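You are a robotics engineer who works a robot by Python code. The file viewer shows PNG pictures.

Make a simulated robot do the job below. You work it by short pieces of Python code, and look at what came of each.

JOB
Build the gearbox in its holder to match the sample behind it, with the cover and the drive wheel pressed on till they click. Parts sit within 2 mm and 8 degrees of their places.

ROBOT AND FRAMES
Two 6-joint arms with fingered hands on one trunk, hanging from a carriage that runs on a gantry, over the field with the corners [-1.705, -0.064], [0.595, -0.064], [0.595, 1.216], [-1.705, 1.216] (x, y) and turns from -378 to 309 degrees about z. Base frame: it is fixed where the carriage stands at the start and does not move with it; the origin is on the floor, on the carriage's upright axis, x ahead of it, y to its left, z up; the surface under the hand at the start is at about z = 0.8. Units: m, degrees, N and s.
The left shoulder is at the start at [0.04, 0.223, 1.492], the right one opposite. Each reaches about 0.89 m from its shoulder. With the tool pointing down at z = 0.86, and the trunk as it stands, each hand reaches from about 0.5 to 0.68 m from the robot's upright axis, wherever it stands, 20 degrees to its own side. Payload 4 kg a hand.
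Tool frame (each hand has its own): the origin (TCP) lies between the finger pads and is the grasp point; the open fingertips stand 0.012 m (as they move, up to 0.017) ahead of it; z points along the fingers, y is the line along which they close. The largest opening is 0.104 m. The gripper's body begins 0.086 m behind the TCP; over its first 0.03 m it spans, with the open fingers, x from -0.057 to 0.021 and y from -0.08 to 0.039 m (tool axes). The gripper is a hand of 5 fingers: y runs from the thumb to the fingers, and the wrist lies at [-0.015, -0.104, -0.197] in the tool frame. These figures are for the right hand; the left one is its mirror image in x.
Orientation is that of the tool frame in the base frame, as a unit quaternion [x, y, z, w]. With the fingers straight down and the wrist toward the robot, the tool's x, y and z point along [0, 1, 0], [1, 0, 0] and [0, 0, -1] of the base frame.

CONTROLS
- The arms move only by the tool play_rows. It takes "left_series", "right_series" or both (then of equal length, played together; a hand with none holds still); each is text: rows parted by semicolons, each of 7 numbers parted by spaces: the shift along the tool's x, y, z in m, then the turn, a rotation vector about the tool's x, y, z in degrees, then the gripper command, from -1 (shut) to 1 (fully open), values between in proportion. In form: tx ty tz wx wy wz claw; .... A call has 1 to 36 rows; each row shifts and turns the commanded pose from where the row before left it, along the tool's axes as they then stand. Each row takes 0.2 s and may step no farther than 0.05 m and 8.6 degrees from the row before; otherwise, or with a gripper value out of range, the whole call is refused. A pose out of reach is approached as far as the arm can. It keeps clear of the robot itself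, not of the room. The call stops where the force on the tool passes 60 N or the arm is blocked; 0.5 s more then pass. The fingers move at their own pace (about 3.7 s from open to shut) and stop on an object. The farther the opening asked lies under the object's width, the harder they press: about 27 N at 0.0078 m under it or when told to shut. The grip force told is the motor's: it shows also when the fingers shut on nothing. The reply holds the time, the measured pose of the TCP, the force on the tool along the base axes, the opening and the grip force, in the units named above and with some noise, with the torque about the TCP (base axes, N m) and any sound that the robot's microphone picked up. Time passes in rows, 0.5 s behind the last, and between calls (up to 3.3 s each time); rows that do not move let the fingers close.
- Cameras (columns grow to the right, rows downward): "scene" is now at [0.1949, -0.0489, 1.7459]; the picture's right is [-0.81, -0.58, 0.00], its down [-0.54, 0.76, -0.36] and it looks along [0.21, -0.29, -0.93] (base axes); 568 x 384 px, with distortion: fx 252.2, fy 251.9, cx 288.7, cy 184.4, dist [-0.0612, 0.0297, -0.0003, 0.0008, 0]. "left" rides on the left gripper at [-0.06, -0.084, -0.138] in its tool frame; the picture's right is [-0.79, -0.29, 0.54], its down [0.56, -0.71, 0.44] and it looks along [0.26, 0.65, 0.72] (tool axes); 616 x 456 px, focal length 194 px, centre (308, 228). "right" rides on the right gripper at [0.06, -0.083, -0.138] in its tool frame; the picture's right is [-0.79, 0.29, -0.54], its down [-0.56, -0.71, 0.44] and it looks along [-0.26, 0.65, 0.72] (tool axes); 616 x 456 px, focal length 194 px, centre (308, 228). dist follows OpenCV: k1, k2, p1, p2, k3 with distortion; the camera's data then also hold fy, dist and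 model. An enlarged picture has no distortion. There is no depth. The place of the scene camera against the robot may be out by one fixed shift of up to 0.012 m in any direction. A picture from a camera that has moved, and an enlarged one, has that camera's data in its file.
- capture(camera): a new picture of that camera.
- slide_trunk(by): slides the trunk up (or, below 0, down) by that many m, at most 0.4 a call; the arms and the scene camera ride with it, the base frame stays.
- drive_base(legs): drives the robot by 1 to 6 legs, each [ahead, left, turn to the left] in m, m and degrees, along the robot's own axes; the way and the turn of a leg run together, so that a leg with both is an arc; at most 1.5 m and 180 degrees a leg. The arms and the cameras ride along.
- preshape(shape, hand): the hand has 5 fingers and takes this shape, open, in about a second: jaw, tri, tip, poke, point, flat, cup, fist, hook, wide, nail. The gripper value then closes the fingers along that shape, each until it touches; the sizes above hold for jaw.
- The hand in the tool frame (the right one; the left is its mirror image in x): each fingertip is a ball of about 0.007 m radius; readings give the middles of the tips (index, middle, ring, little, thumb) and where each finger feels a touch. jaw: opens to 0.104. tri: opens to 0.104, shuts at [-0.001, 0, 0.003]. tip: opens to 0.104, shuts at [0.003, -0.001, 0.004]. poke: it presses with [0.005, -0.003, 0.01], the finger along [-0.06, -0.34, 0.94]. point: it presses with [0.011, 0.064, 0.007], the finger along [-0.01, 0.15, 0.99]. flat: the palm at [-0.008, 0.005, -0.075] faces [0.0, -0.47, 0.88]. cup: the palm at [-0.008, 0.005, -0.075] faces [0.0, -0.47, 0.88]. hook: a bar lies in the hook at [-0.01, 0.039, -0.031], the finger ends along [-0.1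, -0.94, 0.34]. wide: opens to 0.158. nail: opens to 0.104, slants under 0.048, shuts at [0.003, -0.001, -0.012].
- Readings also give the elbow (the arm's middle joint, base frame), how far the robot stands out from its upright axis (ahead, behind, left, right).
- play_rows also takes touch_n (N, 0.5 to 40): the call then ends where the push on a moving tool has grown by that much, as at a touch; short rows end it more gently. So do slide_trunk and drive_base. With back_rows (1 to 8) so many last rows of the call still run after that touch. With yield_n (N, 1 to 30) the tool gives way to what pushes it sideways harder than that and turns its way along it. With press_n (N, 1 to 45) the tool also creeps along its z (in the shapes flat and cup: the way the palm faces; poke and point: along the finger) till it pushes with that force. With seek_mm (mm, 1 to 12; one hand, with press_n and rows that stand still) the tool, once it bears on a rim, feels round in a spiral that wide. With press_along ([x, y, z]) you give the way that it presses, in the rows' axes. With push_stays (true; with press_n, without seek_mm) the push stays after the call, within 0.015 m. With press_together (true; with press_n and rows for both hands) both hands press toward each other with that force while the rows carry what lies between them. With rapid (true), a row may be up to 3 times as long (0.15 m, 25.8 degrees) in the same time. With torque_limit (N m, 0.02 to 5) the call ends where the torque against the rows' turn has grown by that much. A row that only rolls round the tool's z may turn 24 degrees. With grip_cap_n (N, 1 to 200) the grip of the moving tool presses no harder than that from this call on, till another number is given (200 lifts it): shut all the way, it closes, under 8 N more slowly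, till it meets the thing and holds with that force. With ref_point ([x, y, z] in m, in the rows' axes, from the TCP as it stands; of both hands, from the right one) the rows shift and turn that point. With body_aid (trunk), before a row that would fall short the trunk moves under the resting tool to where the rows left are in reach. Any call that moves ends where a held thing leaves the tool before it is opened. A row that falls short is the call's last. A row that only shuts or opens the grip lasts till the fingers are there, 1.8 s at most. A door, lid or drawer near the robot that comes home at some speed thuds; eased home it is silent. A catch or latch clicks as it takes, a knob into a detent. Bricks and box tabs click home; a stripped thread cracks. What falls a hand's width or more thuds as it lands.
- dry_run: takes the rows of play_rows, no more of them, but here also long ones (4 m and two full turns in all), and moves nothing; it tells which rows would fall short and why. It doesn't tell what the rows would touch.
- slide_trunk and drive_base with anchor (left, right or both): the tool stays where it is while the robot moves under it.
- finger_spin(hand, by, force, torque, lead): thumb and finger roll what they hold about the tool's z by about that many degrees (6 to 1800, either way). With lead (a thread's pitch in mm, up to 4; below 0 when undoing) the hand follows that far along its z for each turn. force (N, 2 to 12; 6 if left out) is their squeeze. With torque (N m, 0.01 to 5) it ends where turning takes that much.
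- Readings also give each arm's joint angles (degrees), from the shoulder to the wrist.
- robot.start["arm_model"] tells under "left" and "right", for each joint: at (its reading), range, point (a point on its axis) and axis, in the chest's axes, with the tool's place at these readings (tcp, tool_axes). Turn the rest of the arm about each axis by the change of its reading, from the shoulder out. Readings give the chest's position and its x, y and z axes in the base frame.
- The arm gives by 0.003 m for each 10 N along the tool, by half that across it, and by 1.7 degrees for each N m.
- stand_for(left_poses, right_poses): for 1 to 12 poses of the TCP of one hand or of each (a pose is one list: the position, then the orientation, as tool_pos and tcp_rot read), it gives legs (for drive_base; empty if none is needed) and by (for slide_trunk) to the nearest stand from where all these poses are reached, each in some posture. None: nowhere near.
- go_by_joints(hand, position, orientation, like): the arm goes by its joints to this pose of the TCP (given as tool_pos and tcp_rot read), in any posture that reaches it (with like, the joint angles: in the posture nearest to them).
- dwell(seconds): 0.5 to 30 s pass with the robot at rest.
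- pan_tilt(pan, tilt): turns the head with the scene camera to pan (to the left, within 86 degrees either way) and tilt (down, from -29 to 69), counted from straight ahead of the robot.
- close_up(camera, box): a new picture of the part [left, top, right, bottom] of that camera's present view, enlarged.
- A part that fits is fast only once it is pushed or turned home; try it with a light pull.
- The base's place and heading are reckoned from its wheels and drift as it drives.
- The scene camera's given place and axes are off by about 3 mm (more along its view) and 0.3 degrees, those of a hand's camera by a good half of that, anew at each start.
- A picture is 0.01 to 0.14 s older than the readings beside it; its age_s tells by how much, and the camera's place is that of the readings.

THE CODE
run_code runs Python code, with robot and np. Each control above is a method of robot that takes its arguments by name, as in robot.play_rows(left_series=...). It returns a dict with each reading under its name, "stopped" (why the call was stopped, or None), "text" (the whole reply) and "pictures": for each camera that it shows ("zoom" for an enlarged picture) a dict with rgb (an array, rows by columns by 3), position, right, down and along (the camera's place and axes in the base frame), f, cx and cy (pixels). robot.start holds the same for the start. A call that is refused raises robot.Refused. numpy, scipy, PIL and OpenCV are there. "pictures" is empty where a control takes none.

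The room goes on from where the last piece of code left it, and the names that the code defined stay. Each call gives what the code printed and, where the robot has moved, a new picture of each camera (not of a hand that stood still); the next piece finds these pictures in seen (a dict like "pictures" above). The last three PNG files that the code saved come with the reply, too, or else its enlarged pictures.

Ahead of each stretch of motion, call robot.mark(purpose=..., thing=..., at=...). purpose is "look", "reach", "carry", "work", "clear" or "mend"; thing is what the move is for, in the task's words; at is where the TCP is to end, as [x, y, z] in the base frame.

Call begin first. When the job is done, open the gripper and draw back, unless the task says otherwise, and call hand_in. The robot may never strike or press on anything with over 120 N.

Request:
begin()

```text
The code runs in /workdir/runs/start0.
time_s: 0.0
left_tool_pos: [0.5936, 0.4236, 1.0643]
left_tcp_rot: [0.707, 0.708, 0.001, 0.001]
left_force: [-0.4, 0.2, 0.1]
left_torque: [0.01, 0.0, 0.0]
left_gripper_width: 0.1037
left_gripper_force: 0.1
left_shape: jaw
left_fingertips: [[-0.0113, 0.0586, 0.0026], [0.01, 0.059, 0.0045], [0.0306, 0.0583, -0.0001], [0.0545, 0.0551, -0.0183], [0.0008, -0.0598, 0.0022]]
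left_joint angles: [21.7, 22.1, 0.0, 83.5, 22.9, -68.6, -2.6]
left_elbow: [0.1856, 0.3525, 1.2075]
right_tool_pos: [0.5091, -0.3559, 1.0642]
right_tcp_rot: [0.707, 0.707, -0.001, 0.0]
right_force: [-0.3, 0.5, -0.8]
right_torque: [-0.01, -0.03, -0.01]
right_gripper_width: 0.1036
right_gripper_force: 0.0
right_shape: jaw
right_fingertips: [[0.0114, 0.0579, 0.0022], [-0.0097, 0.0593, 0.0038], [-0.0314, 0.0591, 0.0], [-0.0546, 0.0548, -0.0184], [0.0003, -0.059, 0.0023]]
right_joint angles: [6.1, 17.5, 0.0, 106.7, 15.5, -75.1, 5.1]
right_elbow: [0.1051, -0.3235, 1.1676]
trunk travel left (down, up): [-0.665, 0.135]
robot x, y, heading: [0.0025, -0.0001, 0.2]
stands out: [0.668, 0.094, 0.487, 0.418]
chest position: [0.0005, -0.0003, 1.492]
chest axes: [[1.0, 0.0, 0.0], [0.0, 1.0, 0.0], [0.0, 0.0, 1.0]]
head pan, tilt: [-54.5, 68.9]
at 0 s; pictures: scene, right, left
```

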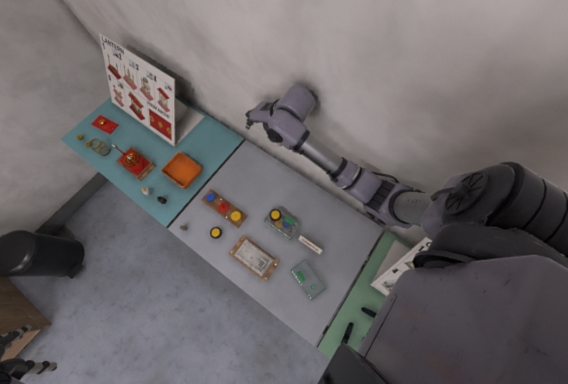

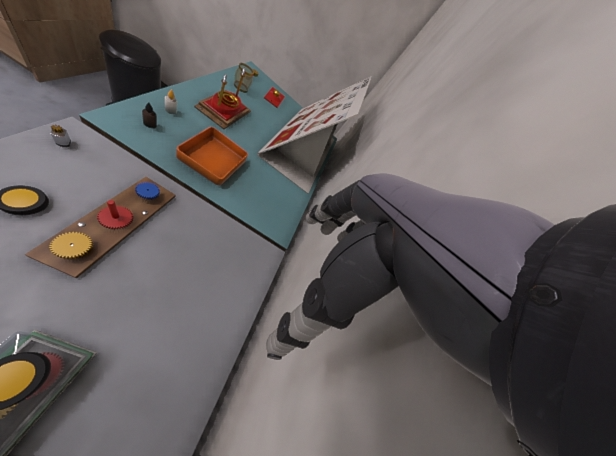

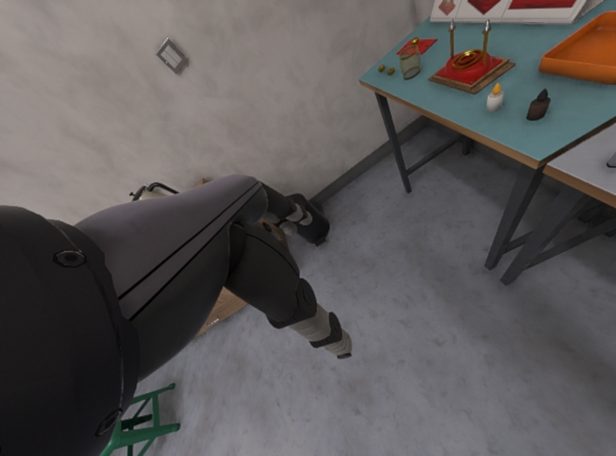

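```python
print(robot.start.keys())
print(robot.start['text'])
for k,v in robot.start['pictures'].items():
    print(k,{a:(b if a!='rgb' else b.shape) for a,b in v.items()})
print(robot.start['arm_model'])
from PIL import Image
r=robot.close_up(camera='scene',box=[170,170,350,320])
print(r['text'])
print({a:(b if a!='rgb' else b.shape) for a,b in r['pictures']['zoom'].items()})
```

```text
dict_keys(['stopped', 'text', 'time_s', 'left_tool_pos', 'left_tcp_rot', 'left_force', 'left_torque', 'left_gripper_width', 'left_gripper_force', 'left_shape', 'left_fingertips', 'left_joint angles', 'left_elbow', 'right_tool_pos', 'right_tcp_rot', 'right_force', 'right_torque', 'right_gripper_width', 'right_gripper_force', 'right_shape', 'right_fingertips', 'right_joint angles', 'right_elbow', 'trunk travel left (down, up)', 'robot x, y, heading', 'stands out', 'chest position', 'chest axes', 'head pan, tilt', 'pictures', 'arm_model'])
time_s: 0.0
left_tool_pos: [0.5936, 0.4236, 1.0643]
left_tcp_rot: [0.707, 0.708, 0.001, 0.001]
left_force: [-0.4, 0.2, 0.1]
left_torque: [0.01, 0.0, 0.0]
left_gripper_width: 0.1037
left_gripper_force: 0.1
left_shape: jaw
left_fingertips: [[-0.0113, 0.0586, 0.0026], [0.01, 0.059, 0.0045], [0.0306, 0.0583, -0.0001], [0.0545, 0.0551, -0.0183], [0.0008, -0.0598, 0.0022]]
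left_joint angles: [21.7, 22.1, 0.0, 83.5, 22.9, -68.6, -2.6]
left_elbow: [0.1856, 0.3525, 1.2075]
right_tool_pos: [0.5091, -0.3559, 1.0642]
right_tcp_rot: [0.707, 0.707, -0.001, 0.0]
right_force: [-0.3, 0.5, -0.8]
right_torque: [-0.01, -0.03, -0.01]
right_gripper_width: 0.1036
right_gripper_force: 0.0
right_shape: jaw
right_fingertips: [[0.0114, 0.0579, 0.0022], [-0.0097, 0.0593, 0.0038], [-0.0314, 0.0591, 0.0], [-0.0546, 0.0548, -0.0184], [0.0003, -0.059, 0.0023]]
right_joint angles: [6.1, 17.5, 0.0, 106.7, 15.5, -75.1, 5.1]
right_elbow: [0.1051, -0.3235, 1.1676]
trunk travel left (down, up): [-0.665, 0.135]
robot x, y, heading: [0.0025, -0.0001, 0.2]
stands out: [0.668, 0.094, 0.487, 0.418]
chest position: [0.0005, -0.0003, 1.492]
chest axes: [[1.0, 0.0, 0.0], [0.0, 1.0, 0.0], [0.0, 0.0, 1.0]]
head pan, tilt: [-54.5, 68.9]
scene {'position': array([ 0.1949, -0.0489,  1.7459]), 'right': array([-0.8144, -0.5804,  0.    ]), 'down': array([-0.5414,  0.7598, -0.36  ]), 'along': array([ 0.2089, -0.2932, -0.933 ]), 'f': 252.2, 'cx': 288.7, 'cy': 184.4, 'fy': 251.9, 'dist': array([-0.0612,  0.0297, -0.0003,  0.0008,  0.    ]), 'model': 'radial', 'age_s': 0.052, 'rgb': (384, 568, 3)}
right {'position': array([ 0.4276, -0.2948,  1.2022]), 'right': array([ 0.2895, -0.7891,  0.5418]), 'down': array([-0.7059, -0.5583, -0.4358]), 'along': array([ 0.6464, -0.2562, -0.7187]), 'f': 193.8, 'cx': 308.0, 'cy': 228.0, 'age_s': 0.032, 'rgb': (456, 616, 3)}
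left {'position': array([0.5096, 0.3644, 1.204 ]), 'right': array([-0.2874, -0.7888, -0.5433]), 'down': array([-0.705 ,  0.5582, -0.4374]), 'along': array([ 0.6483,  0.2574, -0.7165]), 'f': 193.8, 'cx': 308.0, 'cy': 228.0, 'age_s': 0.051, 'rgb': (456, 616, 3)}
{'left': {'at': [21.69, 22.11, 0.0, 83.47, 22.95, -68.63, -2.63], 'range': [[-66.0, 170.0], [-23.0, 147.0], [0.0, 0.0], [2.0, 144.0], [-164.0, 164.0], [-115.0, 115.0], [-172.0, 172.0]], 'point': [[0.04, 0.1524, 0.0], [0.04, 0.223, 0.0], [0.0753, 0.2618, -0.0889], [0.1859, 0.3525, -0.2851], [0.2881, 0.3681, -0.2856], [0.4879, 0.4395, -0.2308], [0.521, 0.4395, -0.2747]], 'axis': [[0.0, -1.0, 0.0], [0.9292, 0.0, 0.3695], [0.0, 0.0, 0.0], [0.1391, -0.9265, -0.3497], [-0.9621, -0.0428, -0.2693], [0.0366, -0.9989, 0.0279], [-0.6022, 0.0002, 0.7983]], 'slides': [False, False, False, False, False, False, False], 'tcp': [0.5924, 0.4245, -0.428], 'tool_axes': [[0.0, 1.0, -0.0003], [1.0, 0.0, 0.0005], [0.0005, -0.0003, -1.0]]}, 'right': {'at': [6.09, 17.5, 0.0, 106.68, 15.48, -75.1, 5.11], 'range': [[-66.0, 170.0], [-23.0, 147.0], [0.0, 0.0], [2.0, 144.0], [-164.0, 164.0], [-115.0, 115.0], [-172.0, 172.0]], 'point': [[0.04, -0.1523, 0.0], [0.04, -0.223, 0.0], [0.0504, -0.254, -0.0979], [0.1049, -0.3265, -0.3231], [0.2078, -0.3267, -0.3127], [0.4062, -0.3709, -0.2308], [0.4393, -0.3709, -0.2748]], 'axis': [[0.0, -1.0, 0.0], [-0.9943, 0.0, -0.1062], [0.0, 0.0, 0.0], [-0.0319, -0.9537, 0.2991], [0.9234, 0.0863, 0.3739], [0.0713, -0.996, 0.0539], [0.6018, -0.0001, -0.7987]], 'slides': [False, False, False, False, False, False, False], 'tcp': [0.5106, -0.3559, -0.4281], 'tool_axes': [[-0.0002, 1.0, -0.0003], [1.0, 0.0002, 0.0], [0.0, -0.0003, -1.0]]}}
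2.49 times; it has an f, cx and cy of its own
{'position': array([ 0.1949, -0.0489,  1.7459]), 'right': array([-0.8144, -0.5804,  0.    ]), 'down': array([-0.5414,  0.7598, -0.36  ]), 'along': array([ 0.2089, -0.2932, -0.933 ]), 'f': 627.1, 'cx': 357.9, 'cy': 36.3, 'age_s': 0.052, 'rgb': (383, 568, 3)}
at 0 s; pictures: 002_zoom.png
```

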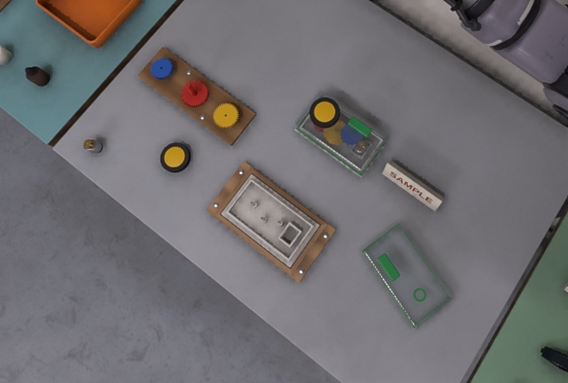

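```python
import cv2
from scipy.spatial.transform import Rotation as Rot
def zoom(cam,box,name=None,scale=1):
    r=robot.close_up(camera=cam,box=box)
    p=r['pictures']['zoom']
    if name:
        im=Image.fromarray(p['rgb'])
        if scale!=1: im=im.resize((int(im.width*scale),int(im.height*scale)),Image.LANCZOS)
        im.save(name)
    return p
z1=zoom('scene',[255,195,330,245],'a.png',2)
z2=zoom('scene',[218,232,293,282],'b.png',2)
z3=zoom('scene',[175,185,259,241],'c.png',2)
for z in (z1,z2,z3): print({a:(b if a!='rgb' else b.shape) for a,b in z.items()})
```

```text
{'position': array([ 0.1949, -0.0489,  1.7459]), 'right': array([-0.8144, -0.5804,  0.    ]), 'down': array([-0.5414,  0.7598, -0.36  ]), 'along': array([ 0.2089, -0.2932, -0.933 ]), 'f': 1898.9, 'cx': 255.3, 'cy': -78.3, 'age_s': 0.052, 'rgb': (383, 568, 3)}
{'position': array([ 0.1949, -0.0489,  1.7459]), 'right': array([-0.8144, -0.5804,  0.    ]), 'down': array([-0.5414,  0.7598, -0.36  ]), 'along': array([ 0.2089, -0.2932, -0.933 ]), 'f': 1882.5, 'cx': 535.4, 'cy': -356.5, 'age_s': 0.052, 'rgb': (383, 568, 3)}
{'position': array([ 0.1949, -0.0489,  1.7459]), 'right': array([-0.8144, -0.5804,  0.    ]), 'down': array([-0.5414,  0.7598, -0.36  ]), 'along': array([ 0.2089, -0.2932, -0.933 ]), 'f': 1670.9, 'cx': 765.1, 'cy': -1.2, 'age_s': 0.052, 'rgb': (383, 568, 3)}
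at 0 s; pictures: a.png, b.png, c.png
```

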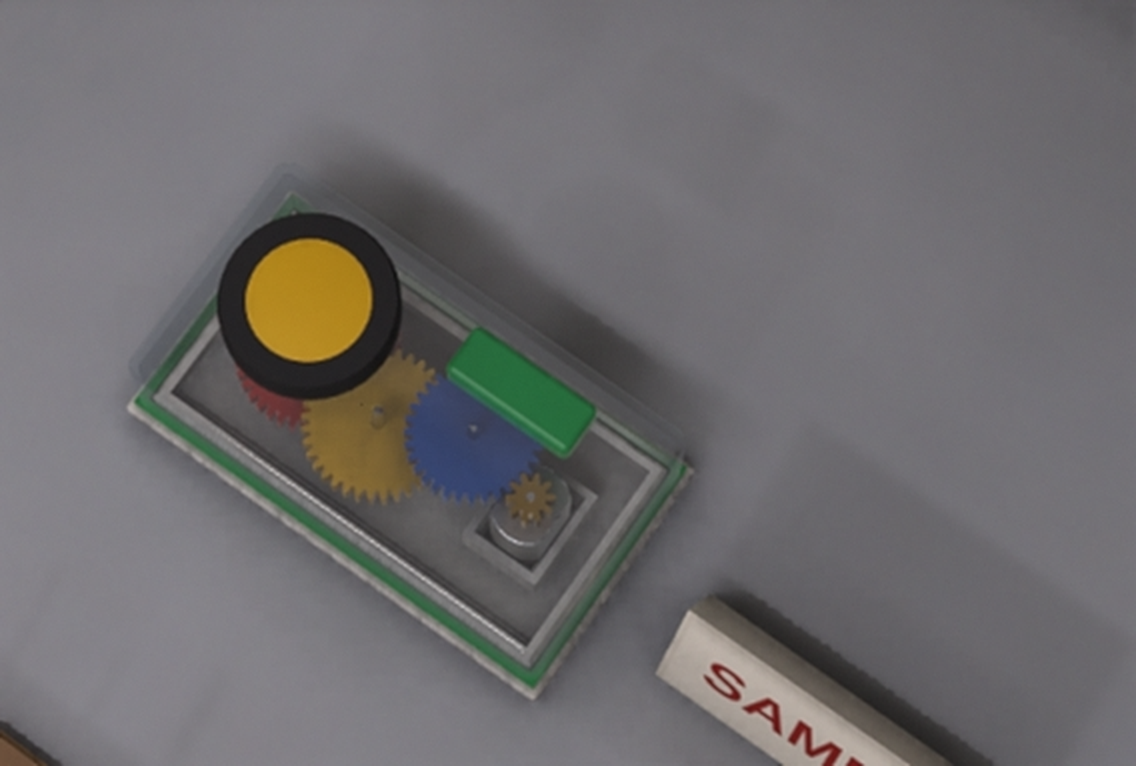

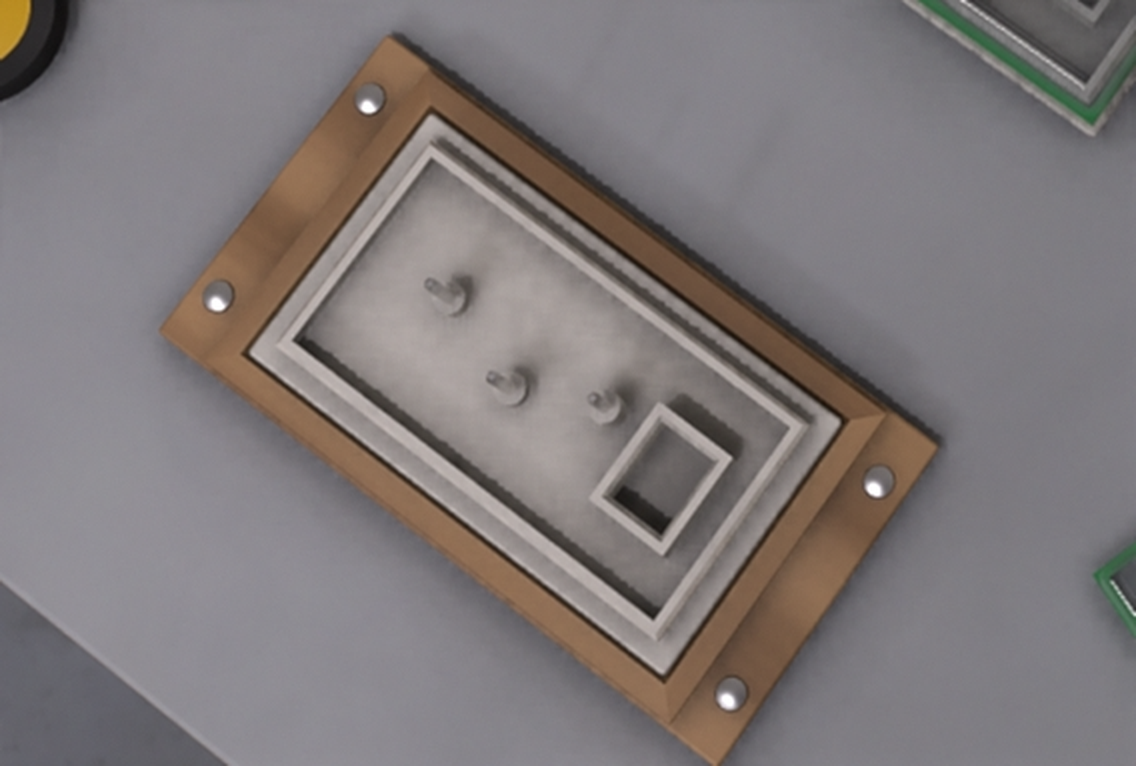

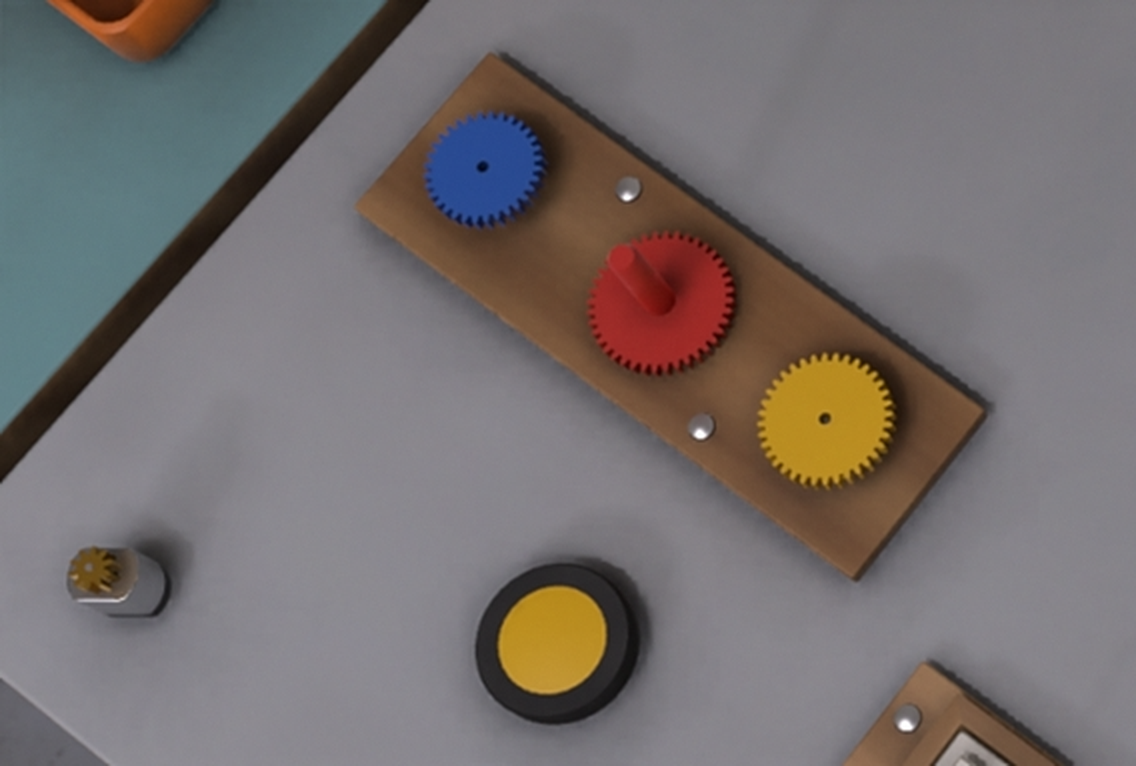

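```python
z4=zoom('scene',[270,252,345,302],'a.png',2)
z5=zoom('right',[15,165,195,290],'b.png',2)
z6=zoom('right',[0,110,140,220],'c.png',2)
for z in (z4,z5,z6): print({a:(b if a!='rgb' else b.shape) for a,b in z.items()})
```

```text
{'position': array([ 0.1949, -0.0489,  1.7459]), 'right': array([-0.8144, -0.5804,  0.    ]), 'down': array([-0.5414,  0.7598, -0.36  ]), 'along': array([ 0.2089, -0.2932, -0.933 ]), 'f': 1876.1, 'cx': 142.3, 'cy': -506.0, 'age_s': 0.052, 'rgb': (383, 568, 3)}
{'position': array([ 0.4276, -0.2948,  1.2022]), 'right': array([ 0.2895, -0.7891,  0.5418]), 'down': array([-0.7059, -0.5583, -0.4358]), 'along': array([ 0.6464, -0.2562, -0.7187]), 'f': 663.2, 'cx': 1002.7, 'cy': 229.7, 'age_s': 0.032, 'rgb': (456, 616, 3)}
{'position': array([ 0.4276, -0.2948,  1.2022]), 'right': array([ 0.2895, -0.7891,  0.5418]), 'down': array([-0.7059, -0.5583, -0.4358]), 'along': array([ 0.6464, -0.2562, -0.7187]), 'f': 803.4, 'cx': 1276.8, 'cy': 489.2, 'age_s': 0.032, 'rgb': (456, 616, 3)}
at 0 s; pictures: a.png, b.png, c.png
```

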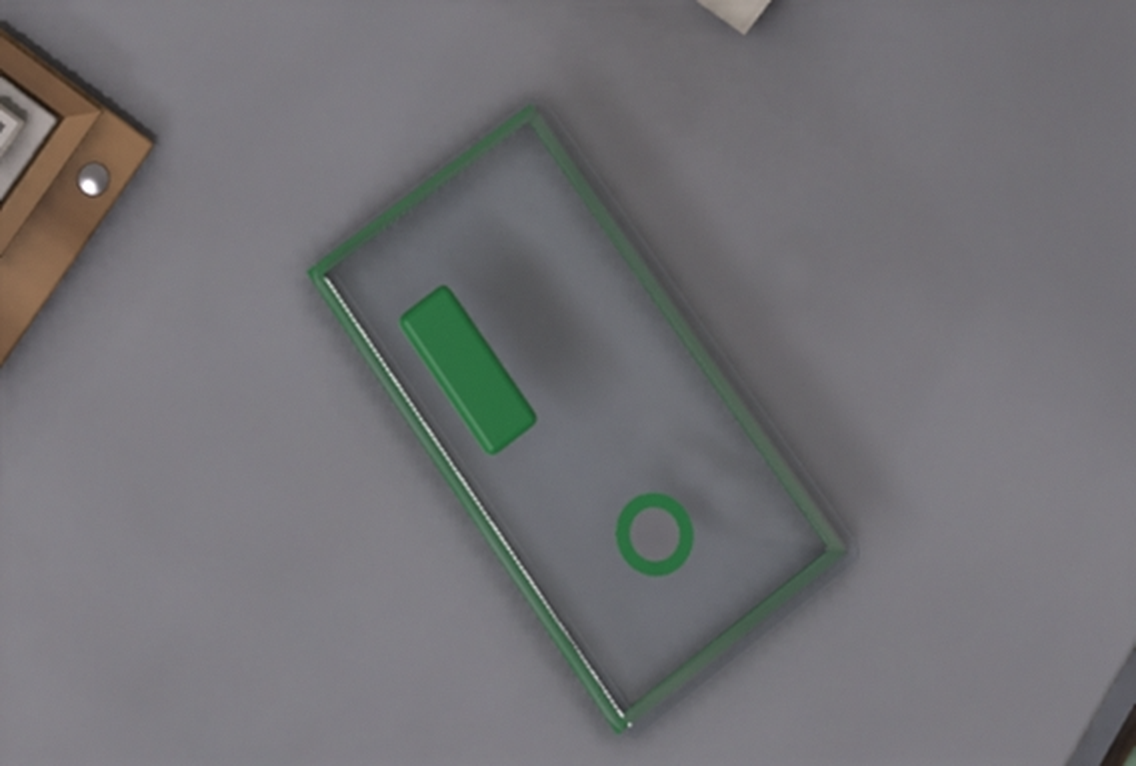

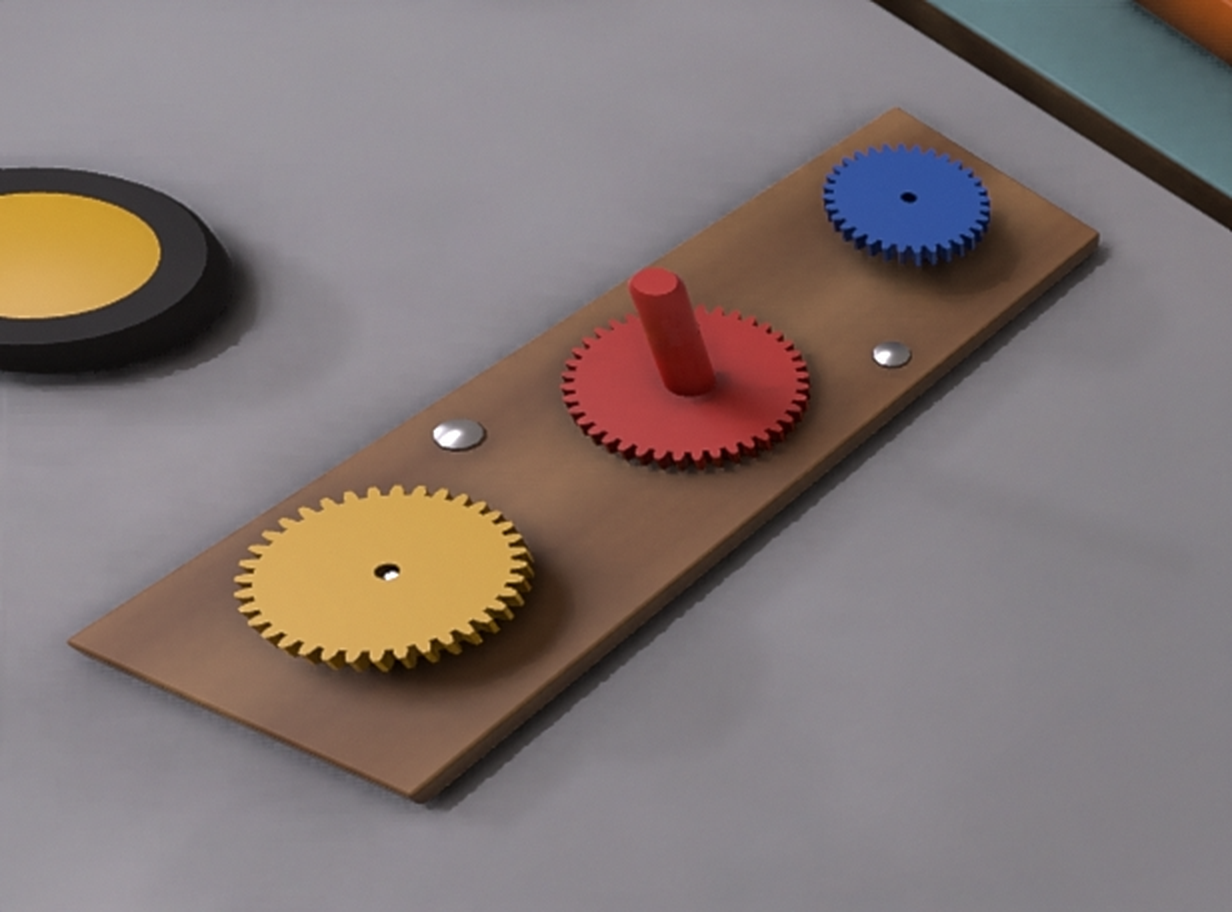

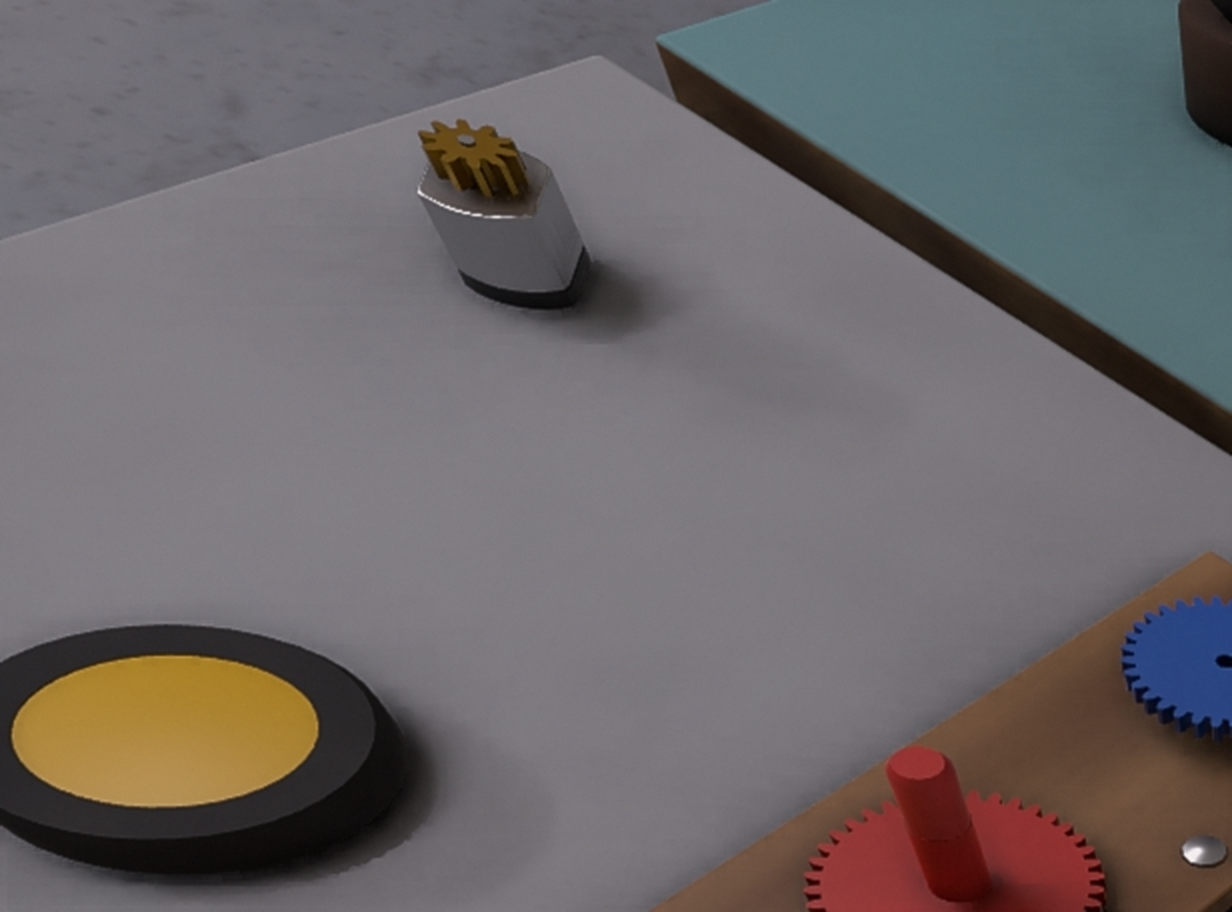

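```python
def ray(p,u,v,s=1):
    # u,v in pixel of picture scaled by s
    u=(u+0.5)/s-0.5; v=(v+0.5)/s-0.5
    x=(u-p['cx'])/p['f']; y=(v-p['cy'])/p.get('fy',p['f'])
    if 'dist' in p and p['dist'] is not None:
        K=np.array([[p['f'],0,p['cx']],[0,p.get('fy',p['f']),p['cy']],[0,0,1]])
        x,y=cv2.undistortPoints(np.array([[[u,v]]],float),K,np.array(p['dist']))[0,0]
    d=x*np.array(p['right'])+y*np.array(p['down'])+np.array(p['along'])
    return np.array(p['position']),d/np.linalg.norm(d)
def onz(p,u,v,z,s=1):
    o,d=ray(p,u,v,s); return o+d*(z-o[2])/d[2]
def tri(*rs):
    A=np.zeros((3,3));b=np.zeros(3)
    for o,d in rs:
        M=np.eye(3)-np.outer(d,d);A+=M;b+=M@o
    X=np.linalg.solve(A,b)
    res=[np.linalg.norm(np.cross(X-o,d)) for o,d in rs]
    return X,res
def proj(p,X,s=1):
    X=np.atleast_2d(X)-np.array(p['position'])
    x=X@np.array(p['right']);y=X@np.array(p['down']);z=X@np.array(p['along'])
    if 'dist' in p and p['dist'] is not None:
        K=np.array([[p['f'],0,p['cx']],[0,p.get('fy',p['f']),p['cy']],[0,0,1]])
        uv=cv2.projectPoints(np.c_[x,y,z],np.zeros(3),np.zeros(3),K,np.array(p['dist']))[0][:,0]
    else:
        uv=np.c_[p['cx']+p['f']*x/z,p['cy']+p['f']*y/z]
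    return (uv+0.5)*s-0.5
np.set_printoptions(precision=4,suppress=True,linewidth=160)
for n,a,b in [('blue',(z3,482,166),(z5,908,197)),('yellow',(z3,824,418),(z5,387,571)),('redtop',(z3,621,257),(z5,655,282)),
  ('board c1',(z3,357,205),(z5,896,108)),('board c2',(z3,492,53),(z5,1098,234)),('board c3',(z3,986,408),(z5,416,794)),('board c4',(z3,854,577),(z5,68,643)),
  ('motor top',(z3,88,567),(z6,466,140)),('wheel',(z3,552,639),(z6,166,730))]:
    print(n,tri(ray(*a,2),ray(*b,2)))
z7=zoom('right',[0,320,140,456],'a.png',2)
print('holder',[onz(z2,u,v,0.805,2) for u,v in [(391,35),(938,441),(716,765),(161,329)]])
print('cover',[onz(z4,u,v,0.80,2) for u,v in [(533,107),(847,549),(622,732),(307,272)]])
print('sample',[onz(z1,u,v,0.80,2) for u,v in [(128,407),(535,699),(693,468),(290,190)]])
sc=robot.start['pictures']['scene']
print('table',[onz(sc,u,v,0.80) for u,v in [(167,228),(246,140),(385,230),(317,347)]])
```

```text
blue (array([ 0.6167, -0.1192,  0.8284]), [np.float64(2.1636215836584202e-05), np.float64(2.16362158363687e-05)])
yellow (array([ 0.4896, -0.1194,  0.8257]), [np.float64(0.00017980893721793704), np.float64(0.00017980893721792455)])
redtop (array([ 0.5533, -0.1193,  0.8602]), [np.float64(0.00017442224899367426), np.float64(0.00017442224899382882)])
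board c1 (array([ 0.6465, -0.0903,  0.811 ]), [np.float64(6.350857174274988e-05), np.float64(6.350857174257303e-05)])
board c2 (array([ 0.6463, -0.1488,  0.8111]), [np.float64(0.00023078266928493486), np.float64(0.00023078266928483498)])
board c3 (array([ 0.4592, -0.1496,  0.8103]), [np.float64(0.0007495431170503039), np.float64(0.0007495431170503261)])
board c4 (array([ 0.4587, -0.0902,  0.8098]), [np.float64(0.0004308052458999864), np.float64(0.0004308052459000216)])
motor top (array([0.6235, 0.0305, 0.8357]), [np.float64(7.315584341718268e-05), np.float64(7.31558434173195e-05)])
wheel (array([ 0.5142, -0.028 ,  0.8148]), [np.float64(9.813122655103716e-06), np.float64(9.813122655149311e-06)])
holder [array([ 0.4277, -0.084 ,  0.805 ]), array([ 0.2597, -0.0849,  0.805 ]), array([0.2591, 0.0034, 0.805 ]), array([0.4282, 0.0033, 0.805 ])]
cover [array([ 0.1892, -0.1444,  0.8   ]), array([ 0.0741, -0.1049,  0.8   ]), array([ 0.0954, -0.0422,  0.8   ]), array([ 0.2119, -0.0818,  0.8   ])]
sample [array([ 0.397 , -0.1659,  0.8   ]), array([ 0.2713, -0.1662,  0.8   ]), array([ 0.2721, -0.2359,  0.8   ]), array([ 0.3976, -0.2351,  0.8   ])]
table [array([0.6819, 0.0697, 0.8   ]), array([ 0.6771, -0.4068,  0.8   ]), array([ 0.0017, -0.4068,  0.8   ]), array([-0.0003,  0.0657,  0.8   ])]
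at 0 s; pictures: a.png
```

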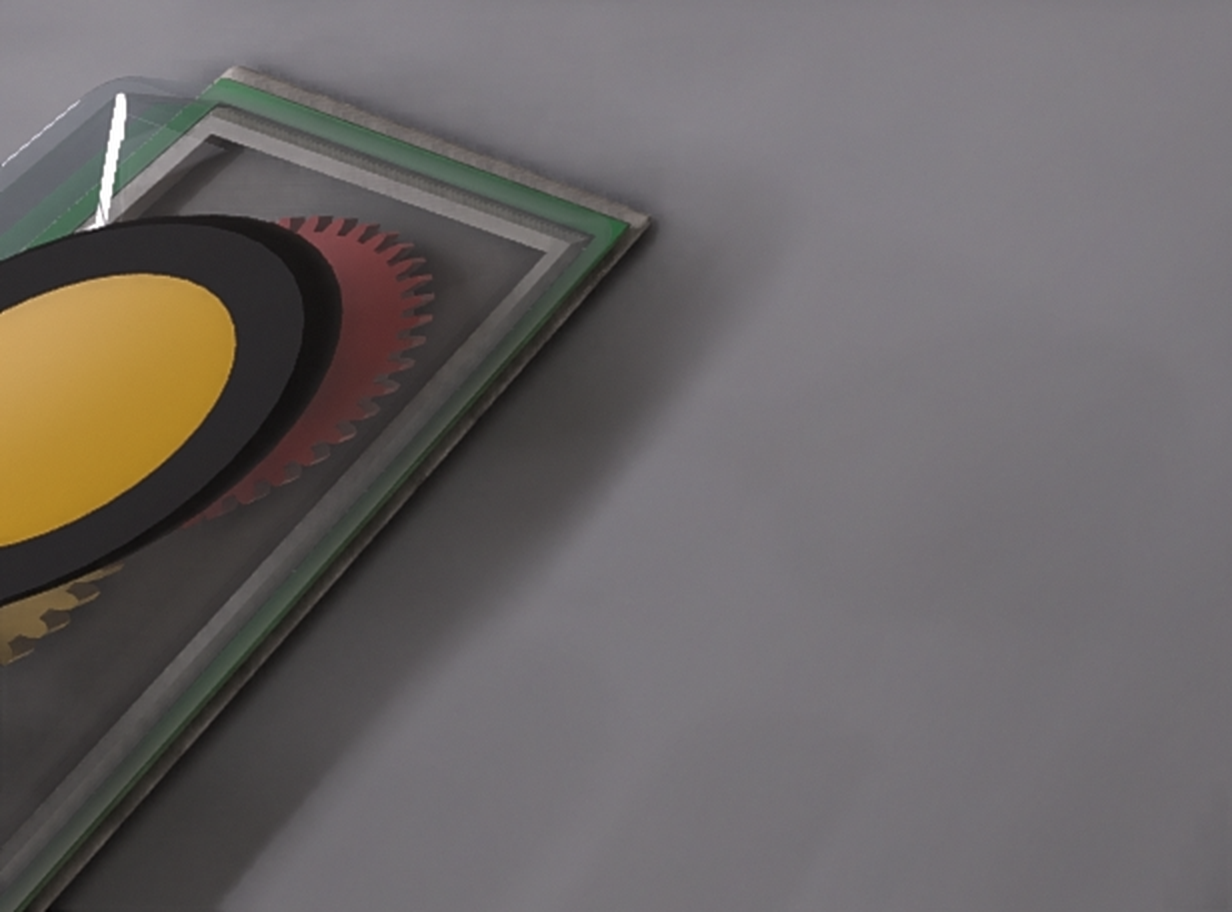

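```python
from scipy.optimize import least_squares
AM=robot.start['arm_model']
def fk(hand,q,all_pts=False):
    m=AM[hand]; R=np.eye(3); t=np.zeros(3); pts=[]
    for i in range(7):
        p=np.array(m['point'][i]); pts.append(R@p+t)
        if i==2: continue
        a=np.array(m['axis'][i]); a=a/np.linalg.norm(a)
        th=np.radians(q[i]-m['at'][i])
        K=np.array([[0,-a[2],a[1]],[a[2],0,-a[0]],[-a[1],a[0],0]])
        Ri=np.eye(3)+np.sin(th)*K+(1-np.cos(th))*K@K
        t=t+R@(p-Ri@p); R=R@Ri
    P=R@np.array(m['tcp'])+t; Rt=R@np.array(m['tool_axes']).T
    return (P,Rt,pts) if all_pts else (P,Rt)
IDX=[0,1,3,4,5,6]
def ik(hand,P,R,q0=None):
    m=AM[hand]; q0=np.array(m['at'] if q0 is None else q0,float)
    lo=np.array(m['range'])[IDX,0];hi=np.array(m['range'])[IDX,1]
    def f(x):
        q=np.zeros(7);q[IDX]=x
        p,r=fk(hand,q)
        return np.r_[(p-P)*1000,Rot.from_matrix(r@R.T).as_rotvec()*200]
    s=least_squares(f,np.clip(q0[IDX],lo+.1,hi-.1),bounds=(lo,hi),max_nfev=60)
    q=np.zeros(7);q[IDX]=s.x
    return q,np.linalg.norm(s.fun),min(np.min(s.x-lo),np.min(hi-s.x))
def Rdown(yaw):
    # tool y (thumb->fingers) points along yaw (deg), z down
    c,s=np.cos(np.radians(yaw)),np.sin(np.radians(yaw))
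    y=np.array([c,s,0]);z=np.array([0,0,-1.]);return np.c_[np.cross(y,z),y,z]
def Rz(a): return Rot.from_euler('z',a,degrees=True).as_matrix()
def ikw(hand,stand,P,R,q0=None):
    x,y,h,z=stand
    return ik(hand,Rz(-h)@(np.array(P)-[x,y,z]),Rz(-h)@R,q0)
# yaw range map in chest frame for the right hand
for cz in (1.49,1.39,1.29):
  for fx in (0.35,0.45,0.55,0.65):
    out=[]
    for fy in (0.1,0.0,-0.1,-0.2,-0.3,-0.4):
        P=np.array([fx,fy,0.83-cz]); q,e,mg=ik('right',P,Rdown(0))
        if e>1: out.append('   ---    ');continue
        rng=[]
        for sg in(-1,1):
            qq=q.copy();a=0
            while abs(a)<180:
                q2,e,mg=ik('right',P,Rdown(a+sg*10),qq)
                if e>1 or mg<2:break
                a+=sg*10;qq=q2
            rng.append(a)
        out.append('%4d..%4d'%tuple(rng))
    print(cz,fx,out)
```

```text
1.49 0.35 ['   ---    ', '   ---    ', '   ---    ', '-150.. 170', '-160.. 160', '-170.. 150']
1.49 0.45 ['   ---    ', '   ---    ', ' -10.. 110', '-120.. 110', '-130.. 100', '-120..  70']
1.49 0.55 ['   ---    ', ' -10..  10', ' -40..  60', ' -60..  60', ' -70..  40', ' -60..  20']
1.49 0.65 ['   ---    ', '   ---    ', '   ---    ', '   ---    ', '   ---    ', '   ---    ']
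1.39 0.35 ['   ---    ', '   ---    ', '   ---    ', ' -10.. 110', '-130.. 120', '-140.. 120']
1.39 0.45 ['   ---    ', '   ---    ', '   ---    ', ' -50.. 130', '-160.. 130', '-170.. 150']
1.39 0.55 ['   ---    ', '   ---    ', '   0.. 100', '-110.. 100', '-110..  90', '-110..  60']
1.39 0.65 ['   ---    ', '   0..   0', ' -30..  50', ' -50..  40', ' -60..  30', ' -50..  10']
1.29 0.35 ['   ---    ', '   ---    ', '   ---    ', '   0..  90', '-110.. 110', '-100.. 110']
1.29 0.45 ['   ---    ', '   ---    ', '   ---    ', ' -10..  90', '-110.. 100', '-110.. 100']
1.29 0.55 ['   ---    ', '   ---    ', '   ---    ', '-150.. 120', '-160.. 130', '-150.. 100']
1.29 0.65 ['   ---    ', '   ---    ', ' -10..  80', ' -80..  70', ' -90..  60', ' -90..  40']
at 0 s; pictures: none, as the robot has not moved
```

```python
import time
print([onz(z6,u,v,0.828,2) for u,v in [(419,190),(535,212),(551,172)]])
zz=zoom('right',[240,180,380,380],'a.png',2)
poses=[((0.6235,0.03,0.825),35),((0.308,-0.035,0.83),0),((0.553,-0.119,0.85),-45),((0.377,-0.041,0.85),-45),
((0.49,-0.119,0.825),-70),((0.352,-0.031,0.825),-90),((0.617,-0.119,0.83),-70),((0.33,-0.041,0.83),-90),((0.33,-0.041,0.93),-90),
((0.143,-0.093,0.83),71),((0.143,-0.093,0.93),71),((0.24,-0.07,0.93),-10),((0.343,-0.04,0.93),-90),((0.514,-0.028,0.81),-45)]
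def score(stand):
    w=1e9;qs=[]
    for P,yaw in poses:
        q,e,mg=ikw('right',stand,P,Rdown(yaw))
        if e>1: return -e,None
        w=min(w,mg,abs(q[5]),q[3]-15);qs.append(q)
    return w,qs
t=time.time();res=[]
for h in (0,-15,-30,-45):
  for x in (0.1,0.2,0.3,0.4):
    for y in (0.25,0.33,0.41):
      for z in (1.49,1.42):
        s,qs=score((x,y,h,z))
        if s>0:res.append((round(s,1),x,y,h,z))
  if time.time()-t>100:break
print(time.time()-t)
for r in sorted(res)[::-1][:20]:print(r)
```

```text
[array([0.6135, 0.0311, 0.828 ]), array([0.6222, 0.0198, 0.828 ]), array([0.6314, 0.0261, 0.828 ])]
9.678420066833496
(np.float64(14.4), 0.4, 0.41, -45, 1.49)
(np.float64(13.0), 0.2, 0.41, -30, 1.42)
(np.float64(7.4), 0.3, 0.41, -45, 1.42)
(np.float64(6.2), 0.3, 0.41, -30, 1.49)
(np.float64(5.6), 0.4, 0.33, -45, 1.49)
(np.float64(3.7), 0.3, 0.33, -30, 1.49)
(np.float64(0.4), 0.3, 0.33, -45, 1.49)
at 0 s; pictures: a.png
```

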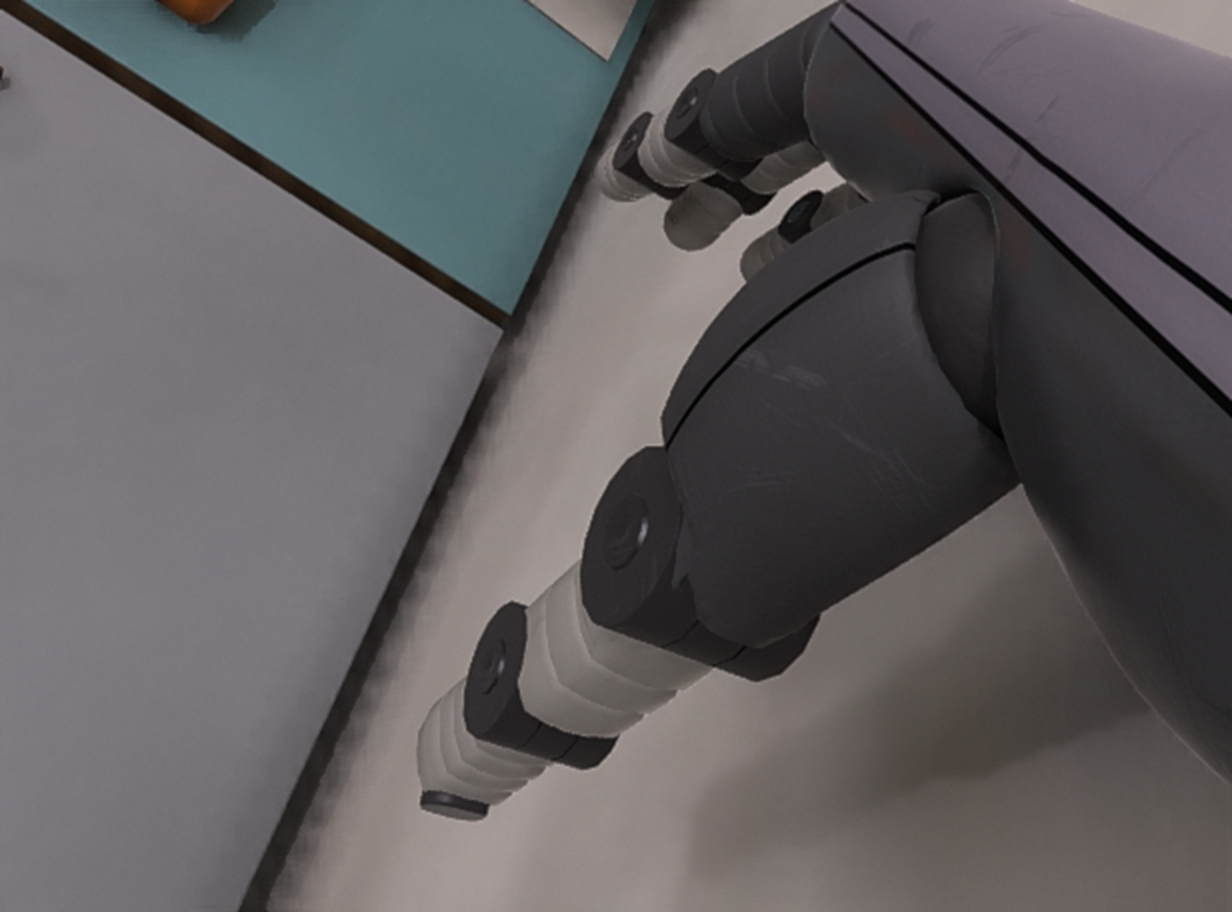

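```python
t=time.time();res=[]
for h in (-25,-35,-45,-55):
  for x in (0.2,0.25,0.3,0.35,0.4,0.45,0.5):
    for y in (0.38,0.42,0.46,0.50):
      for z in (1.49,1.42,1.35):
        s,qs=score((x,y,h,z))
        if s>0:res.append((round(float(s),1),x,y,h,z))
  if time.time()-t>100:break
print(time.time()-t)
for r in sorted(res)[::-1][:14]:print(r)
b=sorted(res)[-1]
for (P,yaw),q in zip(poses,score(b[1:])[1]):print(P,yaw,q.round(0))
def quat(R): return Rot.from_matrix(R).as_quat().tolist()
print(robot.stand_for(right_poses=[list(P)+quat(Rdown(y)) for P,y in poses[:8]+poses[9:11]+poses[12:]])['text'])
zm=zoom('right',[35,112,95,157],'a.png',2)
zm2=zoom('scene',[170,217,200,237],'b.png',2)
```

```text
40.53660345077515
(15.4, 0.4, 0.42, -45, 1.49)
(15.3, 0.3, 0.42, -35, 1.49)
(13.5, 0.35, 0.42, -45, 1.49)
(12.5, 0.3, 0.38, -35, 1.49)
(12.2, 0.35, 0.5, -45, 1.42)
(12.1, 0.3, 0.46, -45, 1.42)
(11.0, 0.25, 0.46, -35, 1.42)
(10.3, 0.4, 0.38, -45, 1.49)
(10.2, 0.35, 0.38, -45, 1.49)
(10.1, 0.45, 0.42, -45, 1.49)
(9.1, 0.4, 0.42, -55, 1.49)
(9.0, 0.25, 0.42, -35, 1.42)
(8.5, 0.45, 0.38, -55, 1.49)
(8.5, 0.3, 0.42, -45, 1.42)
(0.6235, 0.03, 0.825) 35 [ 13.  -6.   0.  63.  33. -72. -88.]
(0.308, -0.035, 0.83) 0 [-26.  33.   0.  91.  70. -43. -68.]
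(0.553, -0.119, 0.85) -45 [  4.   0.   0.  73.   0. -40.  -0.]
(0.377, -0.041, 0.85) -45 [-26.  12.   0.  97.  10. -34.   3.]
(0.49, -0.119, 0.825) -70 [ -2.   1.   0.  69. -25. -35.  41.]
(0.352, -0.031, 0.825) -90 [-24.   3.   0.  85. -38. -40.  72.]
(0.617, -0.119, 0.83) -70 [ 15.  -8.   0.  47. -42. -34.  54.]
(0.33, -0.041, 0.83) -90 [-26.   6.   0.  87. -35. -40.  72.]
(0.33, -0.041, 0.93) -90 [-32.   8.   0. 111. -25. -56.  61.]
(0.143, -0.093, 0.83) 71 [   0.   39.    0.   48.   67.  -91. -151.]
(0.143, -0.093, 0.93) 71 [ -22.   57.    0.   81.   90.  -87. -133.]
(0.24, -0.07, 0.93) -10 [-50.  64.   0. 107.  82. -16. -44.]
(0.343, -0.04, 0.93) -90 [-30.   6.   0. 110. -27. -57.  59.]
(0.514, -0.028, 0.81) -45 [ -9.  -4.   0.  78.  -6. -32.   2.]
legs: None
by: None
at 0 s; pictures: scene, a.png, b.png
```

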